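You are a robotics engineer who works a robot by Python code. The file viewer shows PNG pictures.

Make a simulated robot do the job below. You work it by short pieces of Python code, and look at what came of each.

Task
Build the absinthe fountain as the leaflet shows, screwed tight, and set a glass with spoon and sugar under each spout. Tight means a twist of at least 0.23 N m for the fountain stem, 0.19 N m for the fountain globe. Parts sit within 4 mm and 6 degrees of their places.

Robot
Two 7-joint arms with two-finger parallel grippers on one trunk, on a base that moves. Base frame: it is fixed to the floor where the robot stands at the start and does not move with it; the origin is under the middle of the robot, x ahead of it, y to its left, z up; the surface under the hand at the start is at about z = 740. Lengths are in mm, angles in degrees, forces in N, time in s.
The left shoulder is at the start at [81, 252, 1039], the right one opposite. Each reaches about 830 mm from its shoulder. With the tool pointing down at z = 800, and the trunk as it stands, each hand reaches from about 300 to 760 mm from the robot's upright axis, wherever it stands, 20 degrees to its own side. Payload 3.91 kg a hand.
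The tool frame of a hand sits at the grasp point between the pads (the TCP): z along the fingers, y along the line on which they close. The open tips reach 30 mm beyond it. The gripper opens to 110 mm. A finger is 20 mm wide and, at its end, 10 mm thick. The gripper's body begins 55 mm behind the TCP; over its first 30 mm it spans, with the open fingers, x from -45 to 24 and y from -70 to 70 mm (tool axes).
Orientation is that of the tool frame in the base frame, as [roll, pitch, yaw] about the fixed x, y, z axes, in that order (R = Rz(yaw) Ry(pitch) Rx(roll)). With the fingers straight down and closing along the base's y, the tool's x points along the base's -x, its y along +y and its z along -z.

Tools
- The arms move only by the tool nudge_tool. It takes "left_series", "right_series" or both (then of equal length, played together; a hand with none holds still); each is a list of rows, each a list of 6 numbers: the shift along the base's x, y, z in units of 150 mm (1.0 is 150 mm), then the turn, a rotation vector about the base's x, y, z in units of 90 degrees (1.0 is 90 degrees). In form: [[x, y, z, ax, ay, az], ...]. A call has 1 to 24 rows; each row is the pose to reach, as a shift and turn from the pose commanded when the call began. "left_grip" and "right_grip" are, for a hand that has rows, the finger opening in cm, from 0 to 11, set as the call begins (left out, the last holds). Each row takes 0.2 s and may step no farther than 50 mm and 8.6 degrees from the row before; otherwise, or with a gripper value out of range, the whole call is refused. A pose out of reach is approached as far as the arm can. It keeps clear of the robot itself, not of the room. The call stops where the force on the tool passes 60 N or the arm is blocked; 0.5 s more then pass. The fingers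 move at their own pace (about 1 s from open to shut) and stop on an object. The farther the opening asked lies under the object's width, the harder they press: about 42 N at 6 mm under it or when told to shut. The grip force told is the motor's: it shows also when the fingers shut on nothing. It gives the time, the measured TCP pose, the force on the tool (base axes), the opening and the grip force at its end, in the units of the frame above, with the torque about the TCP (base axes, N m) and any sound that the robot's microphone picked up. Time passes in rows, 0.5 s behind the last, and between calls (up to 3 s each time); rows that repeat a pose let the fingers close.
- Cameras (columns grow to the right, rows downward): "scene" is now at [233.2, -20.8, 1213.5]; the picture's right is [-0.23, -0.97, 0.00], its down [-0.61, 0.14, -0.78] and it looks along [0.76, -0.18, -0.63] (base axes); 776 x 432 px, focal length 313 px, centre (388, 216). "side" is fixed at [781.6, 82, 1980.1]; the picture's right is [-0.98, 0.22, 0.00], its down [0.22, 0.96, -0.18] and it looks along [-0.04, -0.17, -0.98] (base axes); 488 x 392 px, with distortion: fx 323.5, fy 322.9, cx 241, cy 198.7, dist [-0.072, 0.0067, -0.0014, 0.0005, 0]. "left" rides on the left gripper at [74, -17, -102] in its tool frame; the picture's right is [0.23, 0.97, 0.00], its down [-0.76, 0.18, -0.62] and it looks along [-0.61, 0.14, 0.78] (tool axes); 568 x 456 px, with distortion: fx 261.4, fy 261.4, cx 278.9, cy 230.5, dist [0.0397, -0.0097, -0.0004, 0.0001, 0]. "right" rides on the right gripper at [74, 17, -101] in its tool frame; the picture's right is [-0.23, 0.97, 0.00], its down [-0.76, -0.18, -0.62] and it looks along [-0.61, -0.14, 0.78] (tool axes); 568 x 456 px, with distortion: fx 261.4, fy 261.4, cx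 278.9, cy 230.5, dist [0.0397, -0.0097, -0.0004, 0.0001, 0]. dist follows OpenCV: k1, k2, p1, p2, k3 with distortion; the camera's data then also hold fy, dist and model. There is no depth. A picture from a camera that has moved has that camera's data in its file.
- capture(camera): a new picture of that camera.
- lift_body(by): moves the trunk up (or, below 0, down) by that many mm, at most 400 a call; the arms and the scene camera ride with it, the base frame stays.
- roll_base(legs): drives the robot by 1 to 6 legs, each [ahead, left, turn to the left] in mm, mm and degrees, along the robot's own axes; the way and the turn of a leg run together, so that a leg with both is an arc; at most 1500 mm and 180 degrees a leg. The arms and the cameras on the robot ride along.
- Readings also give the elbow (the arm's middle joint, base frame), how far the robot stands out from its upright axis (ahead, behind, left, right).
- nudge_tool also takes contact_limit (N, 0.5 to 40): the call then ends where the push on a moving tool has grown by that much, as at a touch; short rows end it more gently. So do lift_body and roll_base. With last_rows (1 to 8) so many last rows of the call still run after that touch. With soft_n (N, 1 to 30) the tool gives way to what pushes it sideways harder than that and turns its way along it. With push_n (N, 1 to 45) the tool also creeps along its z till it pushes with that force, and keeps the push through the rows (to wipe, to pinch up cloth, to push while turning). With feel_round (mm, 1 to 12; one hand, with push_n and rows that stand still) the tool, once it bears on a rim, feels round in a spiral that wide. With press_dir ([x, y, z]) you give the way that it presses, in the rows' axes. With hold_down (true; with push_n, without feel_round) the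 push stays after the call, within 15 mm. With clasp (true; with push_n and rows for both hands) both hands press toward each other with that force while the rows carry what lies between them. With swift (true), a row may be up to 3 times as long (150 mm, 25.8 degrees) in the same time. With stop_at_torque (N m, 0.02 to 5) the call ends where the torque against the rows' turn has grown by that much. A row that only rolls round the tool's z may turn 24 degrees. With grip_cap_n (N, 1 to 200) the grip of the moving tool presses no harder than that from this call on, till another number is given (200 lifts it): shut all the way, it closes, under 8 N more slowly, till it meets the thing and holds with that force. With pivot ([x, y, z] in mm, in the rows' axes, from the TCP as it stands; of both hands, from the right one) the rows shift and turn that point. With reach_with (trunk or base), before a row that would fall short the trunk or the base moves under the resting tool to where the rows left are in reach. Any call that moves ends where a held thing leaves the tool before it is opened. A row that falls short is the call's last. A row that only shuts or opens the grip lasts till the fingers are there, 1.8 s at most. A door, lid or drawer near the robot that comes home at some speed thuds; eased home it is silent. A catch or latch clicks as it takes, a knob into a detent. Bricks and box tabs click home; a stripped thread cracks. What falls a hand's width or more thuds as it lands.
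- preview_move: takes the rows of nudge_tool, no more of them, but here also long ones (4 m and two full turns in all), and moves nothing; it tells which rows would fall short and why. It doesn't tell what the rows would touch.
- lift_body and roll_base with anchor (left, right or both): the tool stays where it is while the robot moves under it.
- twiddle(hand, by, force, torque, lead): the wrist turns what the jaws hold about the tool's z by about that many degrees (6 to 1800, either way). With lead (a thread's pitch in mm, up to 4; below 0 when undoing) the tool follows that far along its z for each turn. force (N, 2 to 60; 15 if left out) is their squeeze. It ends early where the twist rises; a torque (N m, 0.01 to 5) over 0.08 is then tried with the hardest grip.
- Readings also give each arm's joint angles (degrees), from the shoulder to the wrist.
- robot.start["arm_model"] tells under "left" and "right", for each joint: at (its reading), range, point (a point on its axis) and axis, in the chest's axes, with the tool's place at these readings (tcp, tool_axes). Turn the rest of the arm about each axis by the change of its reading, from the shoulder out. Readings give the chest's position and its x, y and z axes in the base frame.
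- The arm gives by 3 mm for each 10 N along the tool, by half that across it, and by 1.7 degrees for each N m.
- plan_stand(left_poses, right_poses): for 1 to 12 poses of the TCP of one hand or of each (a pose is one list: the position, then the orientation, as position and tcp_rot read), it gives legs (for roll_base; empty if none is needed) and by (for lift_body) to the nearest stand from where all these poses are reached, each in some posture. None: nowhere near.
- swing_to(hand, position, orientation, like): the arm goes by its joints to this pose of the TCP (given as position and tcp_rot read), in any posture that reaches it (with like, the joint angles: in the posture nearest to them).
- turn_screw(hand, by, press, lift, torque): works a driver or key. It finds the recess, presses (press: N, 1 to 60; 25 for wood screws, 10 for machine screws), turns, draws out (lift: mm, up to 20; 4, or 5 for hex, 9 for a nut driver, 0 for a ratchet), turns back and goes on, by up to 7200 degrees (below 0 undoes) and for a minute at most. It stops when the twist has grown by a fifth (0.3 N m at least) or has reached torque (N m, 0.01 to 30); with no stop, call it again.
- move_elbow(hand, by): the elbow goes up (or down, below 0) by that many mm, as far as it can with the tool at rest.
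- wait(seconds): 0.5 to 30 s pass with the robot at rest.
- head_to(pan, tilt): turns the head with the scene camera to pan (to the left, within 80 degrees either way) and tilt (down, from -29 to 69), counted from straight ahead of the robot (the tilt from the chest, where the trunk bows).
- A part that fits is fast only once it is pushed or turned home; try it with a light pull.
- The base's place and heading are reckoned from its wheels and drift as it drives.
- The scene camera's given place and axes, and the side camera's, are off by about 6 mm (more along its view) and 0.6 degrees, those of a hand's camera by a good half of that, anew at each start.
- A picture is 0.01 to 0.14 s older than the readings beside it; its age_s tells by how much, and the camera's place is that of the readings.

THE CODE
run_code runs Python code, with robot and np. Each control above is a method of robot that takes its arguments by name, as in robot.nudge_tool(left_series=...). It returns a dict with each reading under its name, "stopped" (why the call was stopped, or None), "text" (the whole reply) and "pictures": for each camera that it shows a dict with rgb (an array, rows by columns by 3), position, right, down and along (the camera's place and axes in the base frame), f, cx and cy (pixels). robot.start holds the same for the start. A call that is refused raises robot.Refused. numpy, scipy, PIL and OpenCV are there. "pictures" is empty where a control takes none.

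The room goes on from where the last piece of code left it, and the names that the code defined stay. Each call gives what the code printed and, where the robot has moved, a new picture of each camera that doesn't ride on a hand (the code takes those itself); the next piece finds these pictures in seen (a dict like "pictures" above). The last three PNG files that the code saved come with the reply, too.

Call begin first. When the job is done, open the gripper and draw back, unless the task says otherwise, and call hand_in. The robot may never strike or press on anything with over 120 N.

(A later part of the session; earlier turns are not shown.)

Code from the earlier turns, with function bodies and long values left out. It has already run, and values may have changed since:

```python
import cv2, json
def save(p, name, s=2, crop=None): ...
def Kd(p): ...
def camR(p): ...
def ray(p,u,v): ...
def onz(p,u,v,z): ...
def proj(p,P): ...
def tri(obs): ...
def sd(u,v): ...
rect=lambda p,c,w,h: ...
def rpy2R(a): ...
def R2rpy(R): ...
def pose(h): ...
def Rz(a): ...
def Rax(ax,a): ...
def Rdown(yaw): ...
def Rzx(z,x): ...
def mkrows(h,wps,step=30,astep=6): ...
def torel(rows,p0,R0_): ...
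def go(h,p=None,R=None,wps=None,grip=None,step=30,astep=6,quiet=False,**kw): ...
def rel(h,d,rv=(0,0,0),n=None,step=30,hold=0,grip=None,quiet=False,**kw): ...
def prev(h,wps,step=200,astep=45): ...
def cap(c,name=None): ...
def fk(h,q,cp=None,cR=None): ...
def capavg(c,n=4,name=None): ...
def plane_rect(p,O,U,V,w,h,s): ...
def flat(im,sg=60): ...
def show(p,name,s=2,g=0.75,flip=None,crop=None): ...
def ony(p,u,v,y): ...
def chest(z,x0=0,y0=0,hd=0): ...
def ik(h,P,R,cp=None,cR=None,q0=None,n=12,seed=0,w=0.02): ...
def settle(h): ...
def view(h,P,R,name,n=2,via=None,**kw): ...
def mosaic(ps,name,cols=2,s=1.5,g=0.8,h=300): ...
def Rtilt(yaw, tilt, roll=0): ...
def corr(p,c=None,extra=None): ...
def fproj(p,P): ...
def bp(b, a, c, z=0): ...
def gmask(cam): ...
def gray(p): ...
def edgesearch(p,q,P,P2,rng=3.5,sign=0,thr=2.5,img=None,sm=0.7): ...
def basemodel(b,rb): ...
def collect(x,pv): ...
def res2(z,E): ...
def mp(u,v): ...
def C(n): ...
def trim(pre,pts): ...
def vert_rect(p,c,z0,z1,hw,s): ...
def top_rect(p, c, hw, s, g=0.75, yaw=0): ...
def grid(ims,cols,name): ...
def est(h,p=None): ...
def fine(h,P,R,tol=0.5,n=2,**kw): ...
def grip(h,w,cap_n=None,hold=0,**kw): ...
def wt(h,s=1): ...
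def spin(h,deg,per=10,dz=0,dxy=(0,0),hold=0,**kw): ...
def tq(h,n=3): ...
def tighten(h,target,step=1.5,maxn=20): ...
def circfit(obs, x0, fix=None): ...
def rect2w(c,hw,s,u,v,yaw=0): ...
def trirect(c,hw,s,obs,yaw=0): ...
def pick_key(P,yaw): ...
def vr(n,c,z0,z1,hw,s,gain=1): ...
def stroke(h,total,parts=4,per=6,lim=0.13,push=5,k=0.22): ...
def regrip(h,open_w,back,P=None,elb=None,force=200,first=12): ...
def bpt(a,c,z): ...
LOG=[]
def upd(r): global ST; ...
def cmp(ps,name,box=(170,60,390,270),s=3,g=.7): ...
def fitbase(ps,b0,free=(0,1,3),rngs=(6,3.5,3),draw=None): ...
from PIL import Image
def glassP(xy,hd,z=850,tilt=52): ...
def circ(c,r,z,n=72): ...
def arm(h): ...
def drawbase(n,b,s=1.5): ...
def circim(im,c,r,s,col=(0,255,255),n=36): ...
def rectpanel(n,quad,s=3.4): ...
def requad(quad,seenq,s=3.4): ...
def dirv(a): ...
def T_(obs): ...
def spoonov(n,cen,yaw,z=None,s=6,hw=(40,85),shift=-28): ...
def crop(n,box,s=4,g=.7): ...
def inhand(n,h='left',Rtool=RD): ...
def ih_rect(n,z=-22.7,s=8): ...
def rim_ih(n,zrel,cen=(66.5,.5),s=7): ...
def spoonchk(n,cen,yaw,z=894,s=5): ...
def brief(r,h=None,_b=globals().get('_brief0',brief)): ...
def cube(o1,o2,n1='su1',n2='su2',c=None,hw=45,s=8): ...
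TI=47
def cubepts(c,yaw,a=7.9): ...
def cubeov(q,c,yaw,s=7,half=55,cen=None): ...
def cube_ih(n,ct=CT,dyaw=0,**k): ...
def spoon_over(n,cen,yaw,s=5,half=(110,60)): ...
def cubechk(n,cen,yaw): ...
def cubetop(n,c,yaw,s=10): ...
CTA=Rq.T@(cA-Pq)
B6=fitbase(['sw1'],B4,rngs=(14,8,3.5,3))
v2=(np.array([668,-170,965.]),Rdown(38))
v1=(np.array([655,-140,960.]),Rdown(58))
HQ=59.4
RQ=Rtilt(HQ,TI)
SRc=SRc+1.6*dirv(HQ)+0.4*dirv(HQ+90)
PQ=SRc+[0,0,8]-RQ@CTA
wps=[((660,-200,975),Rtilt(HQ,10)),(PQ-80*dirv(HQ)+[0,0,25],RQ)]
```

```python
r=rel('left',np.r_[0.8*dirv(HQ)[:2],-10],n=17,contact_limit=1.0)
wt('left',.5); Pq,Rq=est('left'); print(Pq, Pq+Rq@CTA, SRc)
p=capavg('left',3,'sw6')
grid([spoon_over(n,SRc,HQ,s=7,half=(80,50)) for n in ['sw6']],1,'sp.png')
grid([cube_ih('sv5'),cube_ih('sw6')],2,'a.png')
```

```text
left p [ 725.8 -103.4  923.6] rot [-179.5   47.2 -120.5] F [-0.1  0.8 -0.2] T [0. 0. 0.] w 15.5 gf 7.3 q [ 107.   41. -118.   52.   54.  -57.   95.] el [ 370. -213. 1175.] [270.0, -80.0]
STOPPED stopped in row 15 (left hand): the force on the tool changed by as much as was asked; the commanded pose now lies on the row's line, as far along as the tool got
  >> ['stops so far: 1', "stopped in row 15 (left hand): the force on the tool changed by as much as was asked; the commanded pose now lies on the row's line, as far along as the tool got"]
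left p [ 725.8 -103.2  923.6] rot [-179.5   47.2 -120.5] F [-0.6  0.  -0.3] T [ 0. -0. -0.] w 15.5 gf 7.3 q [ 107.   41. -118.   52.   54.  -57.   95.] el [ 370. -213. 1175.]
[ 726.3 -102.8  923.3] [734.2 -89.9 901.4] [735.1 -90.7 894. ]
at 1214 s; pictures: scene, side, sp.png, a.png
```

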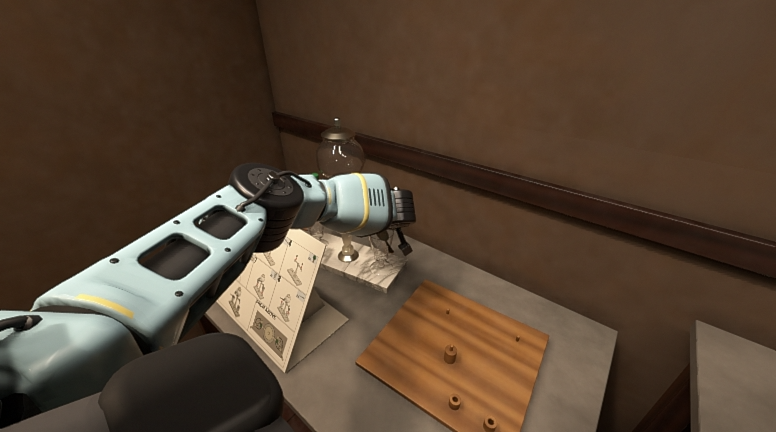

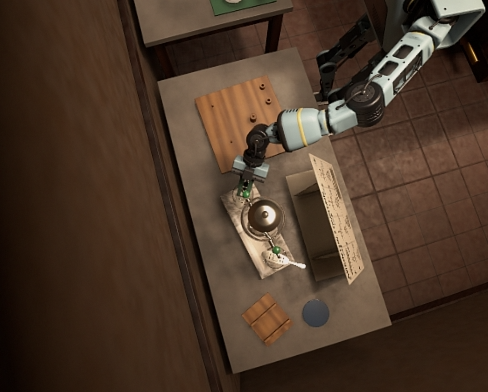

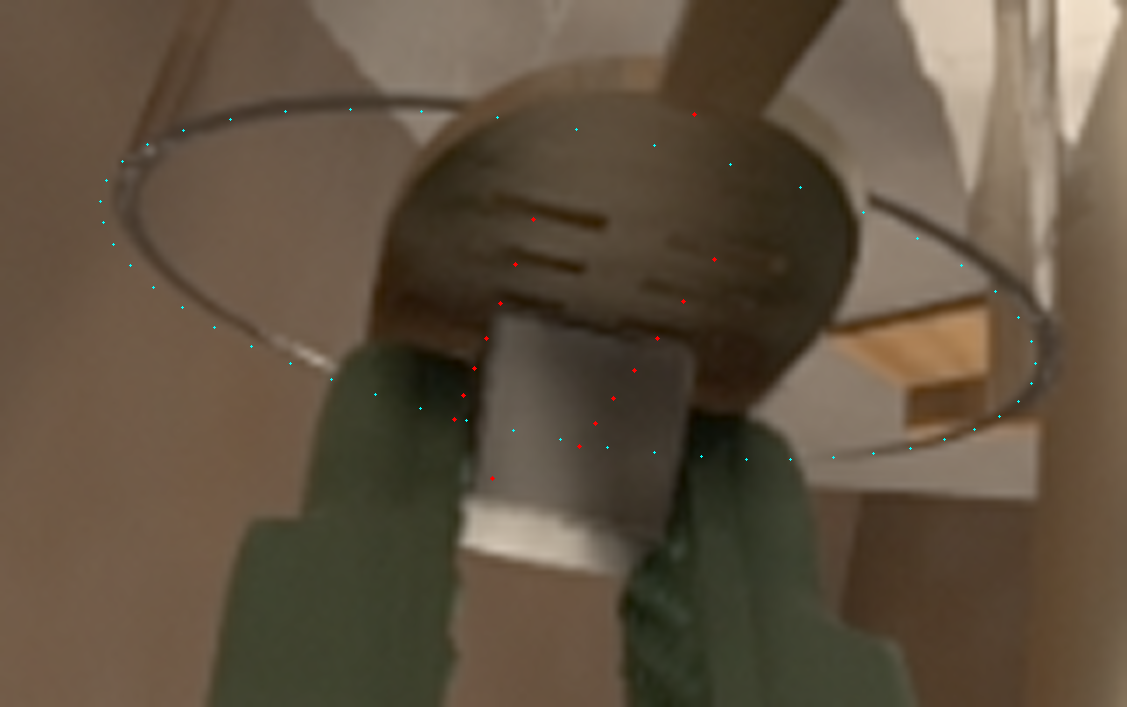

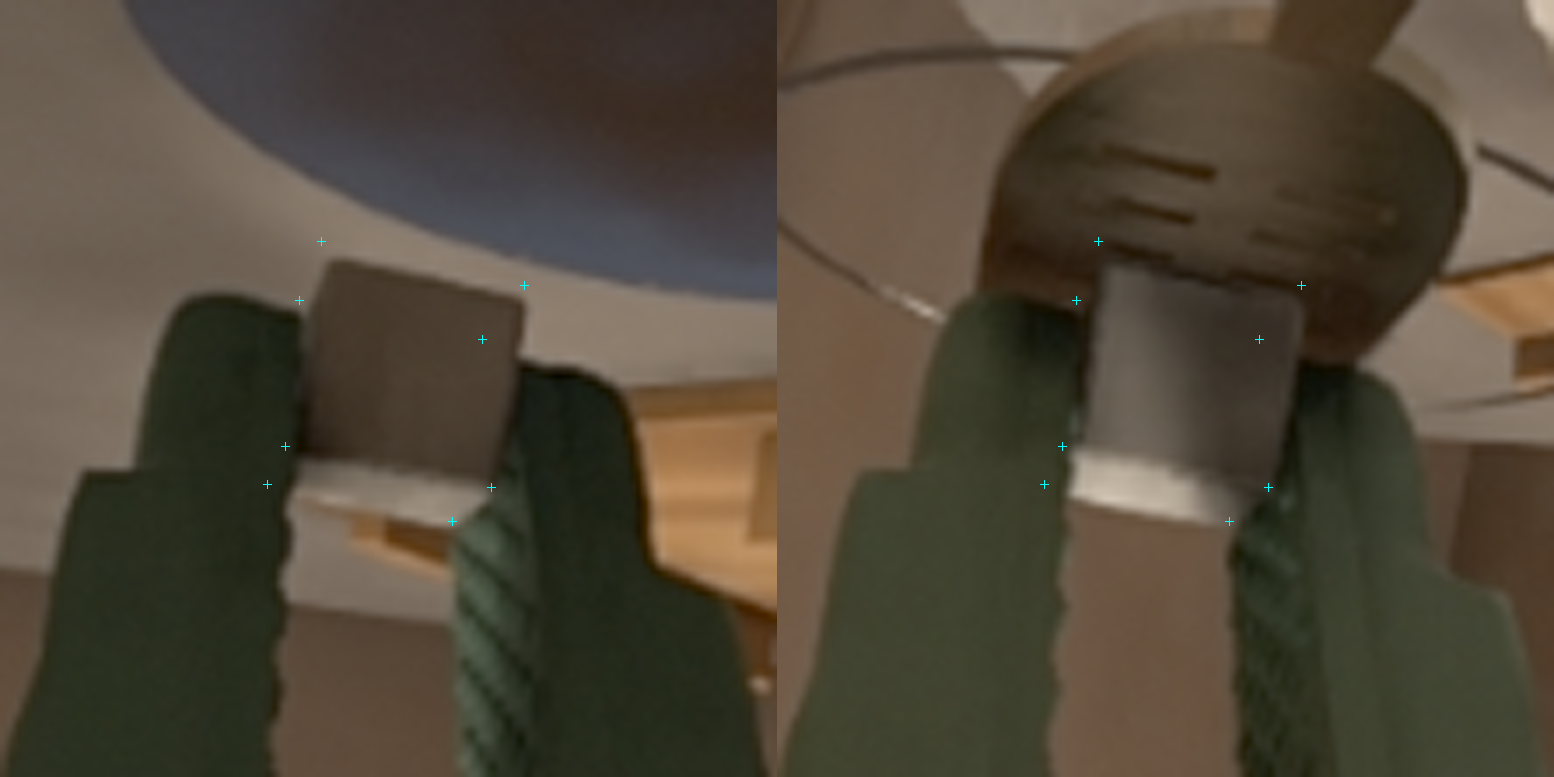

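```python
grip('left',21,5,hold=2); grip('left',32); capavg('left',2,'sw7')
r=rel('left',-80*RQ[:,2],step=8,contact_limit=2)
r=go('left',wps=[((670,-195,980),Rtilt(HQ,15))],step=12,astep=4,grip=10,contact_limit=4)
r=go('left',wps=[(np.array([650,-140,962.]),Rdown(58))],step=12,astep=4,contact_limit=3); wt('left',.5); capavg('left',4,'sw8')
r=go('left',wps=[(np.array([690,-215,985.]),Rtilt(85,12))],step=12,astep=4,grip=100,contact_limit=4); wt('left',.5); p=capavg('left',4,'sw9')
grid([cubechk(n,SRc,HQ) for n in ['sw8','sw9']],2,'sp.png'); show(p,'a.png')
```

```text
left p [ 725.8 -103.2  923.6] rot [-179.5   47.2 -120.5] F [ 0.2 -0.3 -0.3] T [0. 0. 0.] w 21.4 gf 0.1 q [ 107.   41. -118.   52.   54.  -57.   95.] el [ 370. -213. 1175.] [270.0, -80.0]
left p [ 725.8 -103.2  923.6] rot [-179.5   47.2 -120.5] F [ 0.6  0.  -0.4] T [0. 0. 0.] w 32.6 gf 0.1 q [ 107.   41. -118.   52.   54.  -57.   95.] el [ 370. -213. 1175.] [270.0, -80.0]
left p [ 696.9 -153.2  979.2] rot [-179.5   47.3 -120.3] F [ 0.1 -0.7  0. ] T [-0.  0. -0.] w 32.6 gf 0.1 q [ 115.   47. -117.   74.   50.  -70.  101.] el [ 349. -184. 1212.] [280.0, -80.0]
left p [ 668.  -196.2  979.3] rot [-179.8   14.7 -120.7] F [ 1.2 -0.1  0.8] T [0. 0. 0.] w 11.1 gf 0.1 q [ 115.   48. -107.   66.   84.  -76.   78.] el [ 344. -181. 1213.] [250.0, -90.0]
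left p [ 650.3 -138.4  961.1] rot [ 179.8    0.2 -122. ] F [ 0.4  0.3 -0.1] T [-0.  0.  0.] w 9.7 gf 0.1 q [ 109.   47. -102.   45.   99.  -81.   55.] el [ 352. -186. 1194.] [220.0, -120.0]
left p [ 650.5 -138.7  961.2] rot [ 179.8    0.2 -122. ] F [-0.1  0.7 -0.1] T [-0.  0.  0.] w 9.7 gf 0.0 q [ 109.   47. -102.   45.   99.  -81.   55.] el [ 352. -186. 1194.]
left p [ 691.3 -214.7  986.2] rot [-179.8   12.   -94.8] F [ 0.4 -0.5 -0.5] T [-0.1  0.   0. ] w 99.5 gf 0.0 q [ 114.   38. -108.   50.   91.  -82.   97.] el [ 380. -227. 1216.] [260.0, -70.0]
left p [ 691.3 -214.6  986.3] rot [-179.8   12.   -94.9] F [ 0.2 -0.4 -0.1] T [-0.  0.  0.] w 99.5 gf 0.0 q [ 114.   38. -108.   50.   91.  -82.   97.] el [ 380. -227. 1216.]
at 1230 s; pictures: scene, side, sp.png, a.png
```

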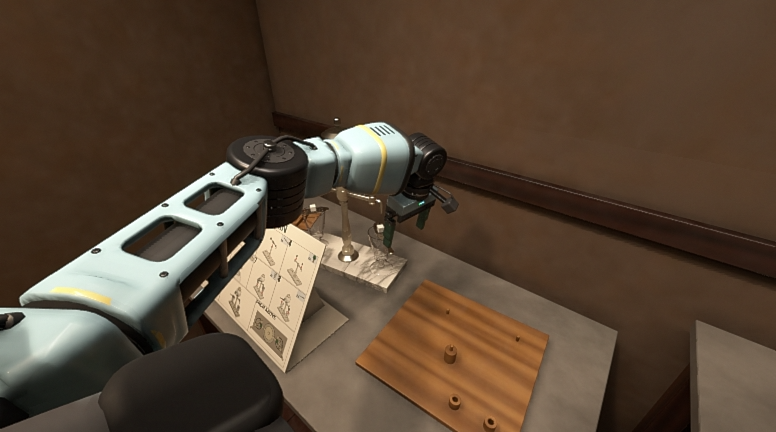

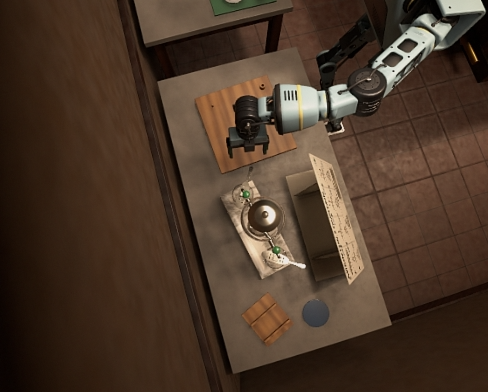

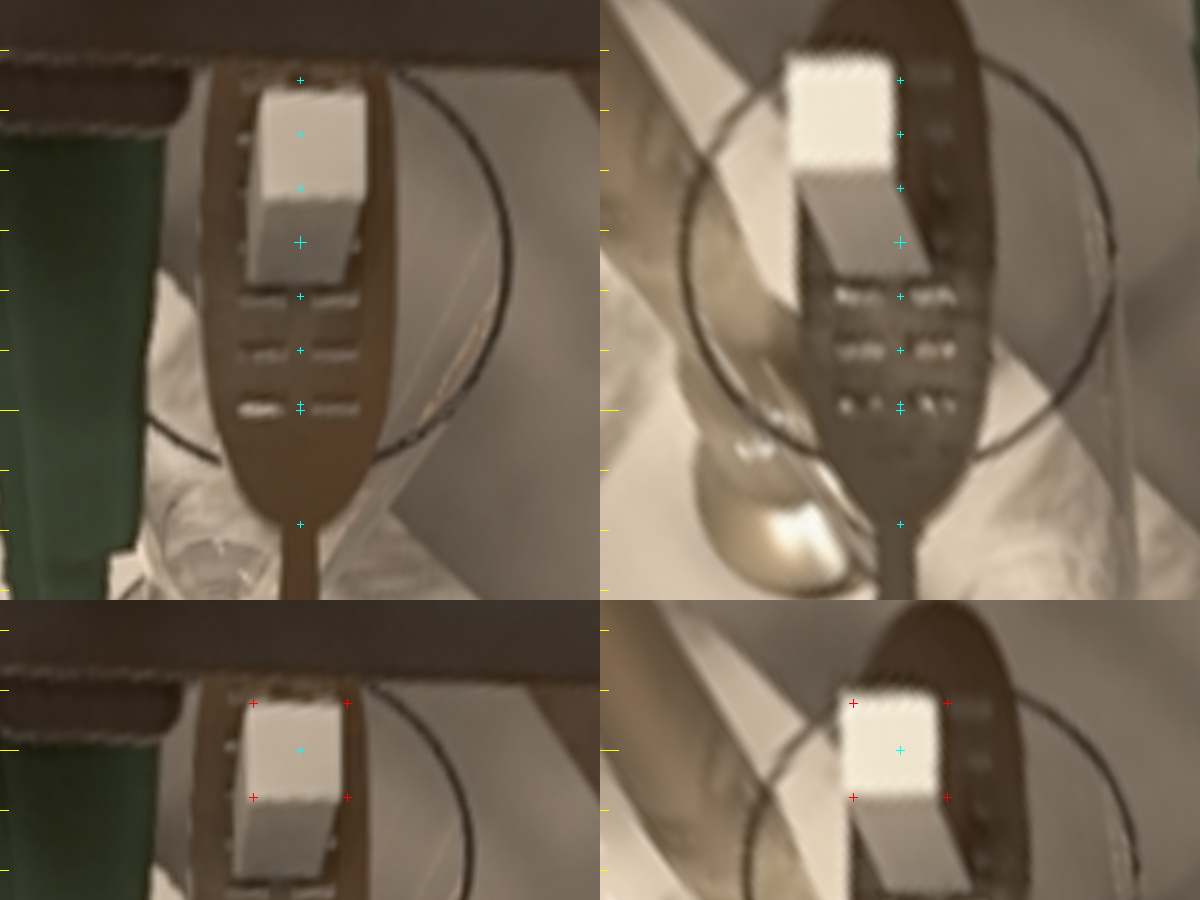

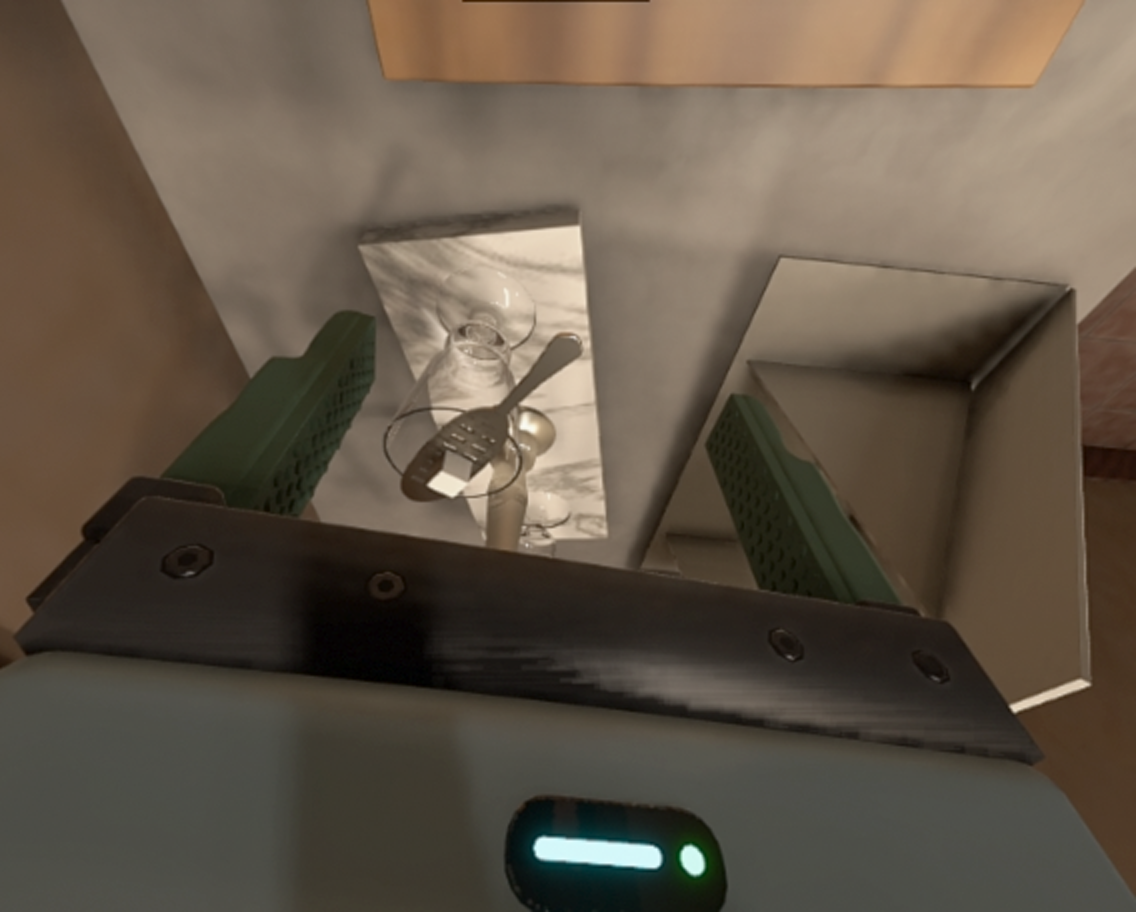

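```python
wps=[((660,-290,1040),Rtilt(70,30)),((590,-300,1075),Rtilt(62,64))]
prev('left',wps,step=60,astep=15)
r=go('left',wps=wps,step=18,astep=5,grip=110); print(arm('left')); wt('left',.5)
p=capavg('left',4,'fin1')
im=(255*(np.clip(p.get('rgbf',p['rgb']),0,255)/255)**.7).astype(np.uint8)[::-1,::-1]
Image.fromarray(cv2.resize(im[130:456,130:470],None,fx=4,fy=4,interpolation=cv2.INTER_CUBIC)).save('a.png')
```

```text
every row is in reach
left p [ 588.1 -300.2 1074.8] rot [ 179.7   64.1 -118.5] F [ 0.9 -0.4  0.6] T [0. 0. 0.] w 109.5 gf 0.0 q [ 132.   39. -128.  111.   50. -105.  131.] el [ 358. -220. 1295.] [310.0, -50.0]
[[ 357. -218. 1294.]
 [ 424. -285. 1253.]
 [ 508. -451. 1158.]
 [ 531. -407. 1134.]]
left p [ 588.6 -300.3 1075.1] rot [ 179.7   63.9 -118.5] F [-0.8 -0.6 -0.5] T [0. 0. 0.] w 109.5 gf 0.1 q [ 132.   39. -128.  111.   50. -105.  131.] el [ 358. -220. 1295.]
at 1234 s; pictures: scene, side, a.png
```

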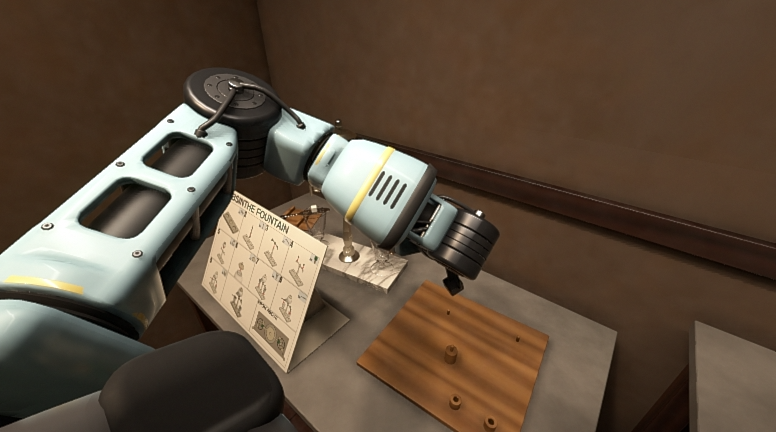

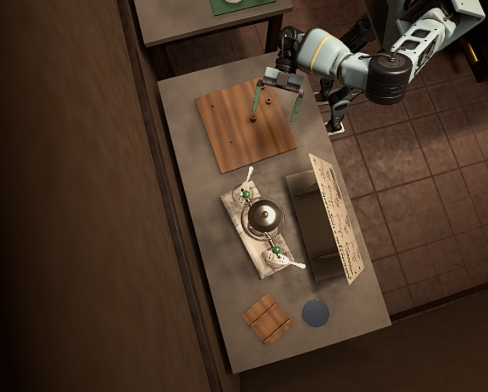

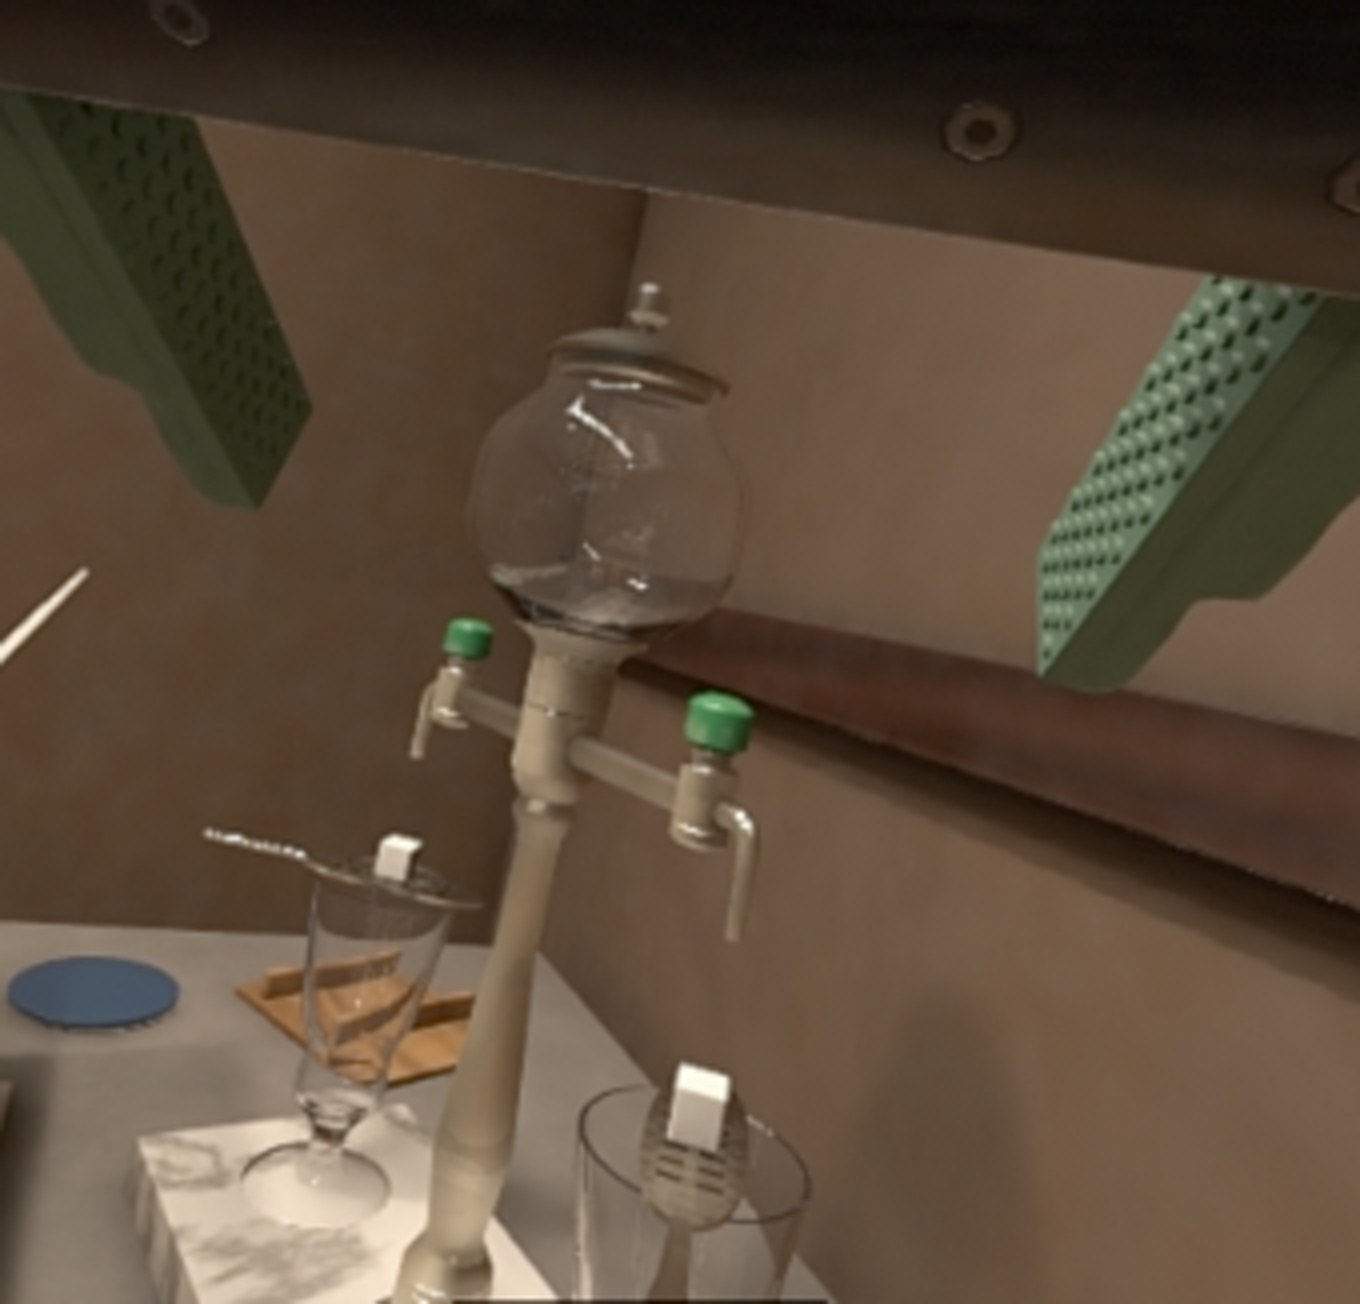

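```python
wps=[((560,-310,1095),Rtilt(30,35)),((520,-300,1100),Rtilt(0,10))]
prev('left',wps,step=60,astep=15)
go('left',wps=wps,step=20,astep=6)
r=upd(robot.head_to(pan=0,tilt=32))
r=upd(robot.roll_base(legs=[[-190,0,0],[0,600,0]])); print(r['stopped'], r['robot x, y, heading'])
r=upd(robot.lift_body(by=45)); r=upd(robot.wait(seconds=5)); print(r['text']); print(LOG)
p=capavg('scene',4,'finS'); show(p,'gls.png',s=5,crop=(250,90,510,330))
p=capavg('side',4,'finT')
a=robot.start['pictures']['side']['rgb']; b=p['rgb']
grid([cv2.resize(np.asarray(x).astype(np.uint8)[30:392,130:420],None,fx=2.6,fy=2.6,interpolation=cv2.INTER_CUBIC) for x in (a,b)],2,'a.png')
```

```text
every row is in reach
left p [ 521.6 -299.8 1099.7] rot [ 179.8   10.4 -179.9] F [-0.8  0.2 -1.3] T [0. 0. 0.] w 109.5 gf 0.1 q [ 144.   66. -118.  112.   97.  -82.   42.] el [ 236. -116. 1284.] [210.0, -130.0]
None [-126.3, -79.3, 0.7]
t: 1251.5
left_position: [333.1, 287.2, 1146.2]
left_tcp_rot: [179.8, 10.3, -179.9]
left_wrist_force: [0.4, 0.4, -0.7]
left_mean force: [0.06, 0.0, 0.02]
left_ft_torque: [0.03, 0.01, -0.05]
left_grip_width: 109.5
left_finger_force: 0.1
left_joint angles: [92.8, 62.8, -67.2, 105.0, 84.3, -99.2, 39.9]
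left_elbow: [60.2, 459.7, 1239.1]
right_position: [242.5, -557.8, 1174.6]
right_tcp_rot: [-179.8, -0.2, -179.8]
right_wrist_force: [0.9, 0.4, 0.2]
right_mean force: [0.03, -0.12, 0.09]
right_ft_torque: [-0.01, 0.0, 0.01]
right_grip_width: 104.4
right_finger_force: 0.0
right_joint angles: [78.7, 78.6, -45.9, 104.9, 92.1, -114.0, 25.3]
right_elbow: [-20.8, -648.9, 1241.3]
trunk travel left (down, up): [-504.0, 10.0]
robot x, y, heading: [-126.2, -79.5, 0.7]
stands out: [496.0, 280.0, 610.0, 643.0]
chest position: [-135.2, -77.8, 1255.2]
chest axes: [[0.986, 0.0049, -0.1664], [-0.005, 1.0, 0.0], [0.1664, 0.0008, 0.9861]]
head pan, tilt: [0.0, 32.0]
stops so far: 1
[]
at 1251 s; pictures: scene, side, gls.png, a.png
```

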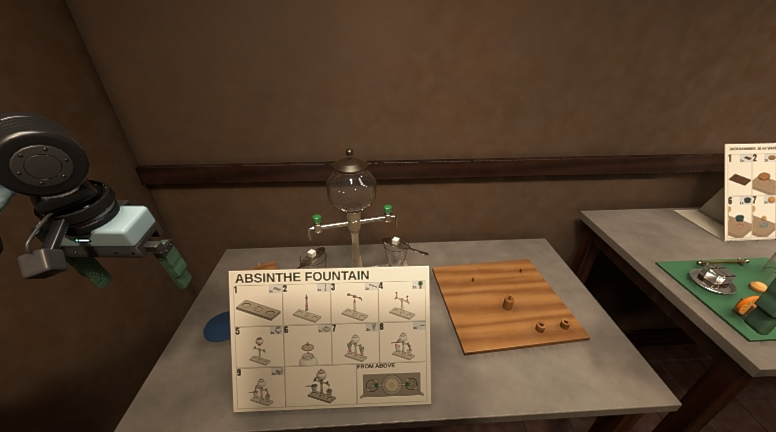

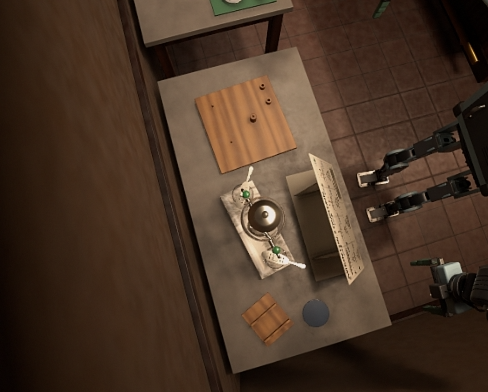

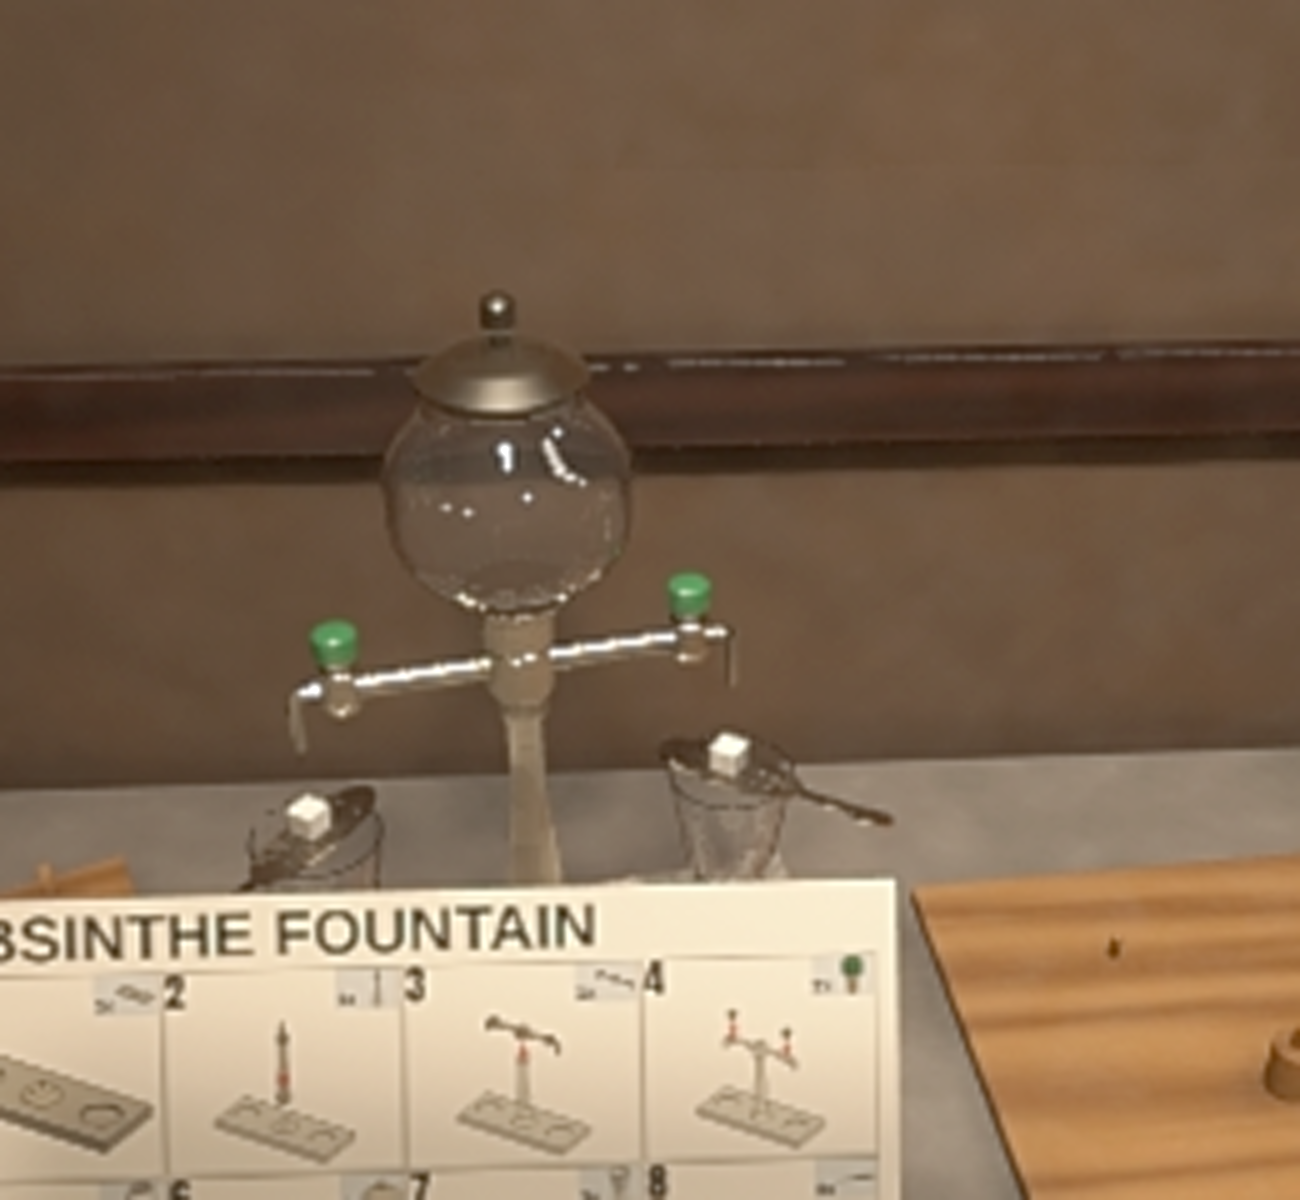

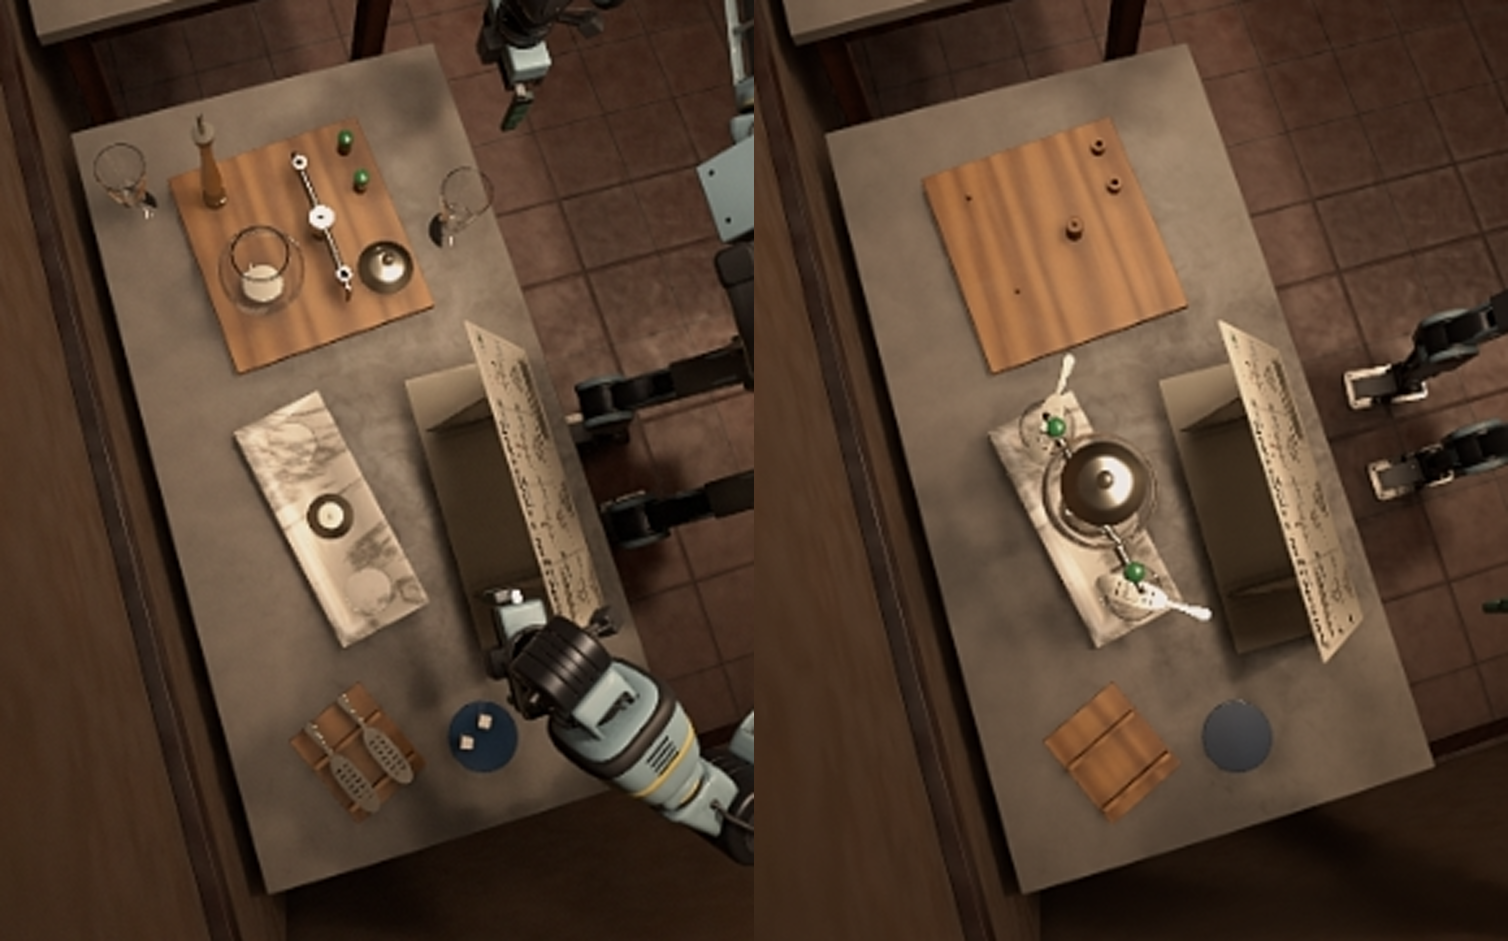

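Request:
hand_in()

```text
Handed in.
```

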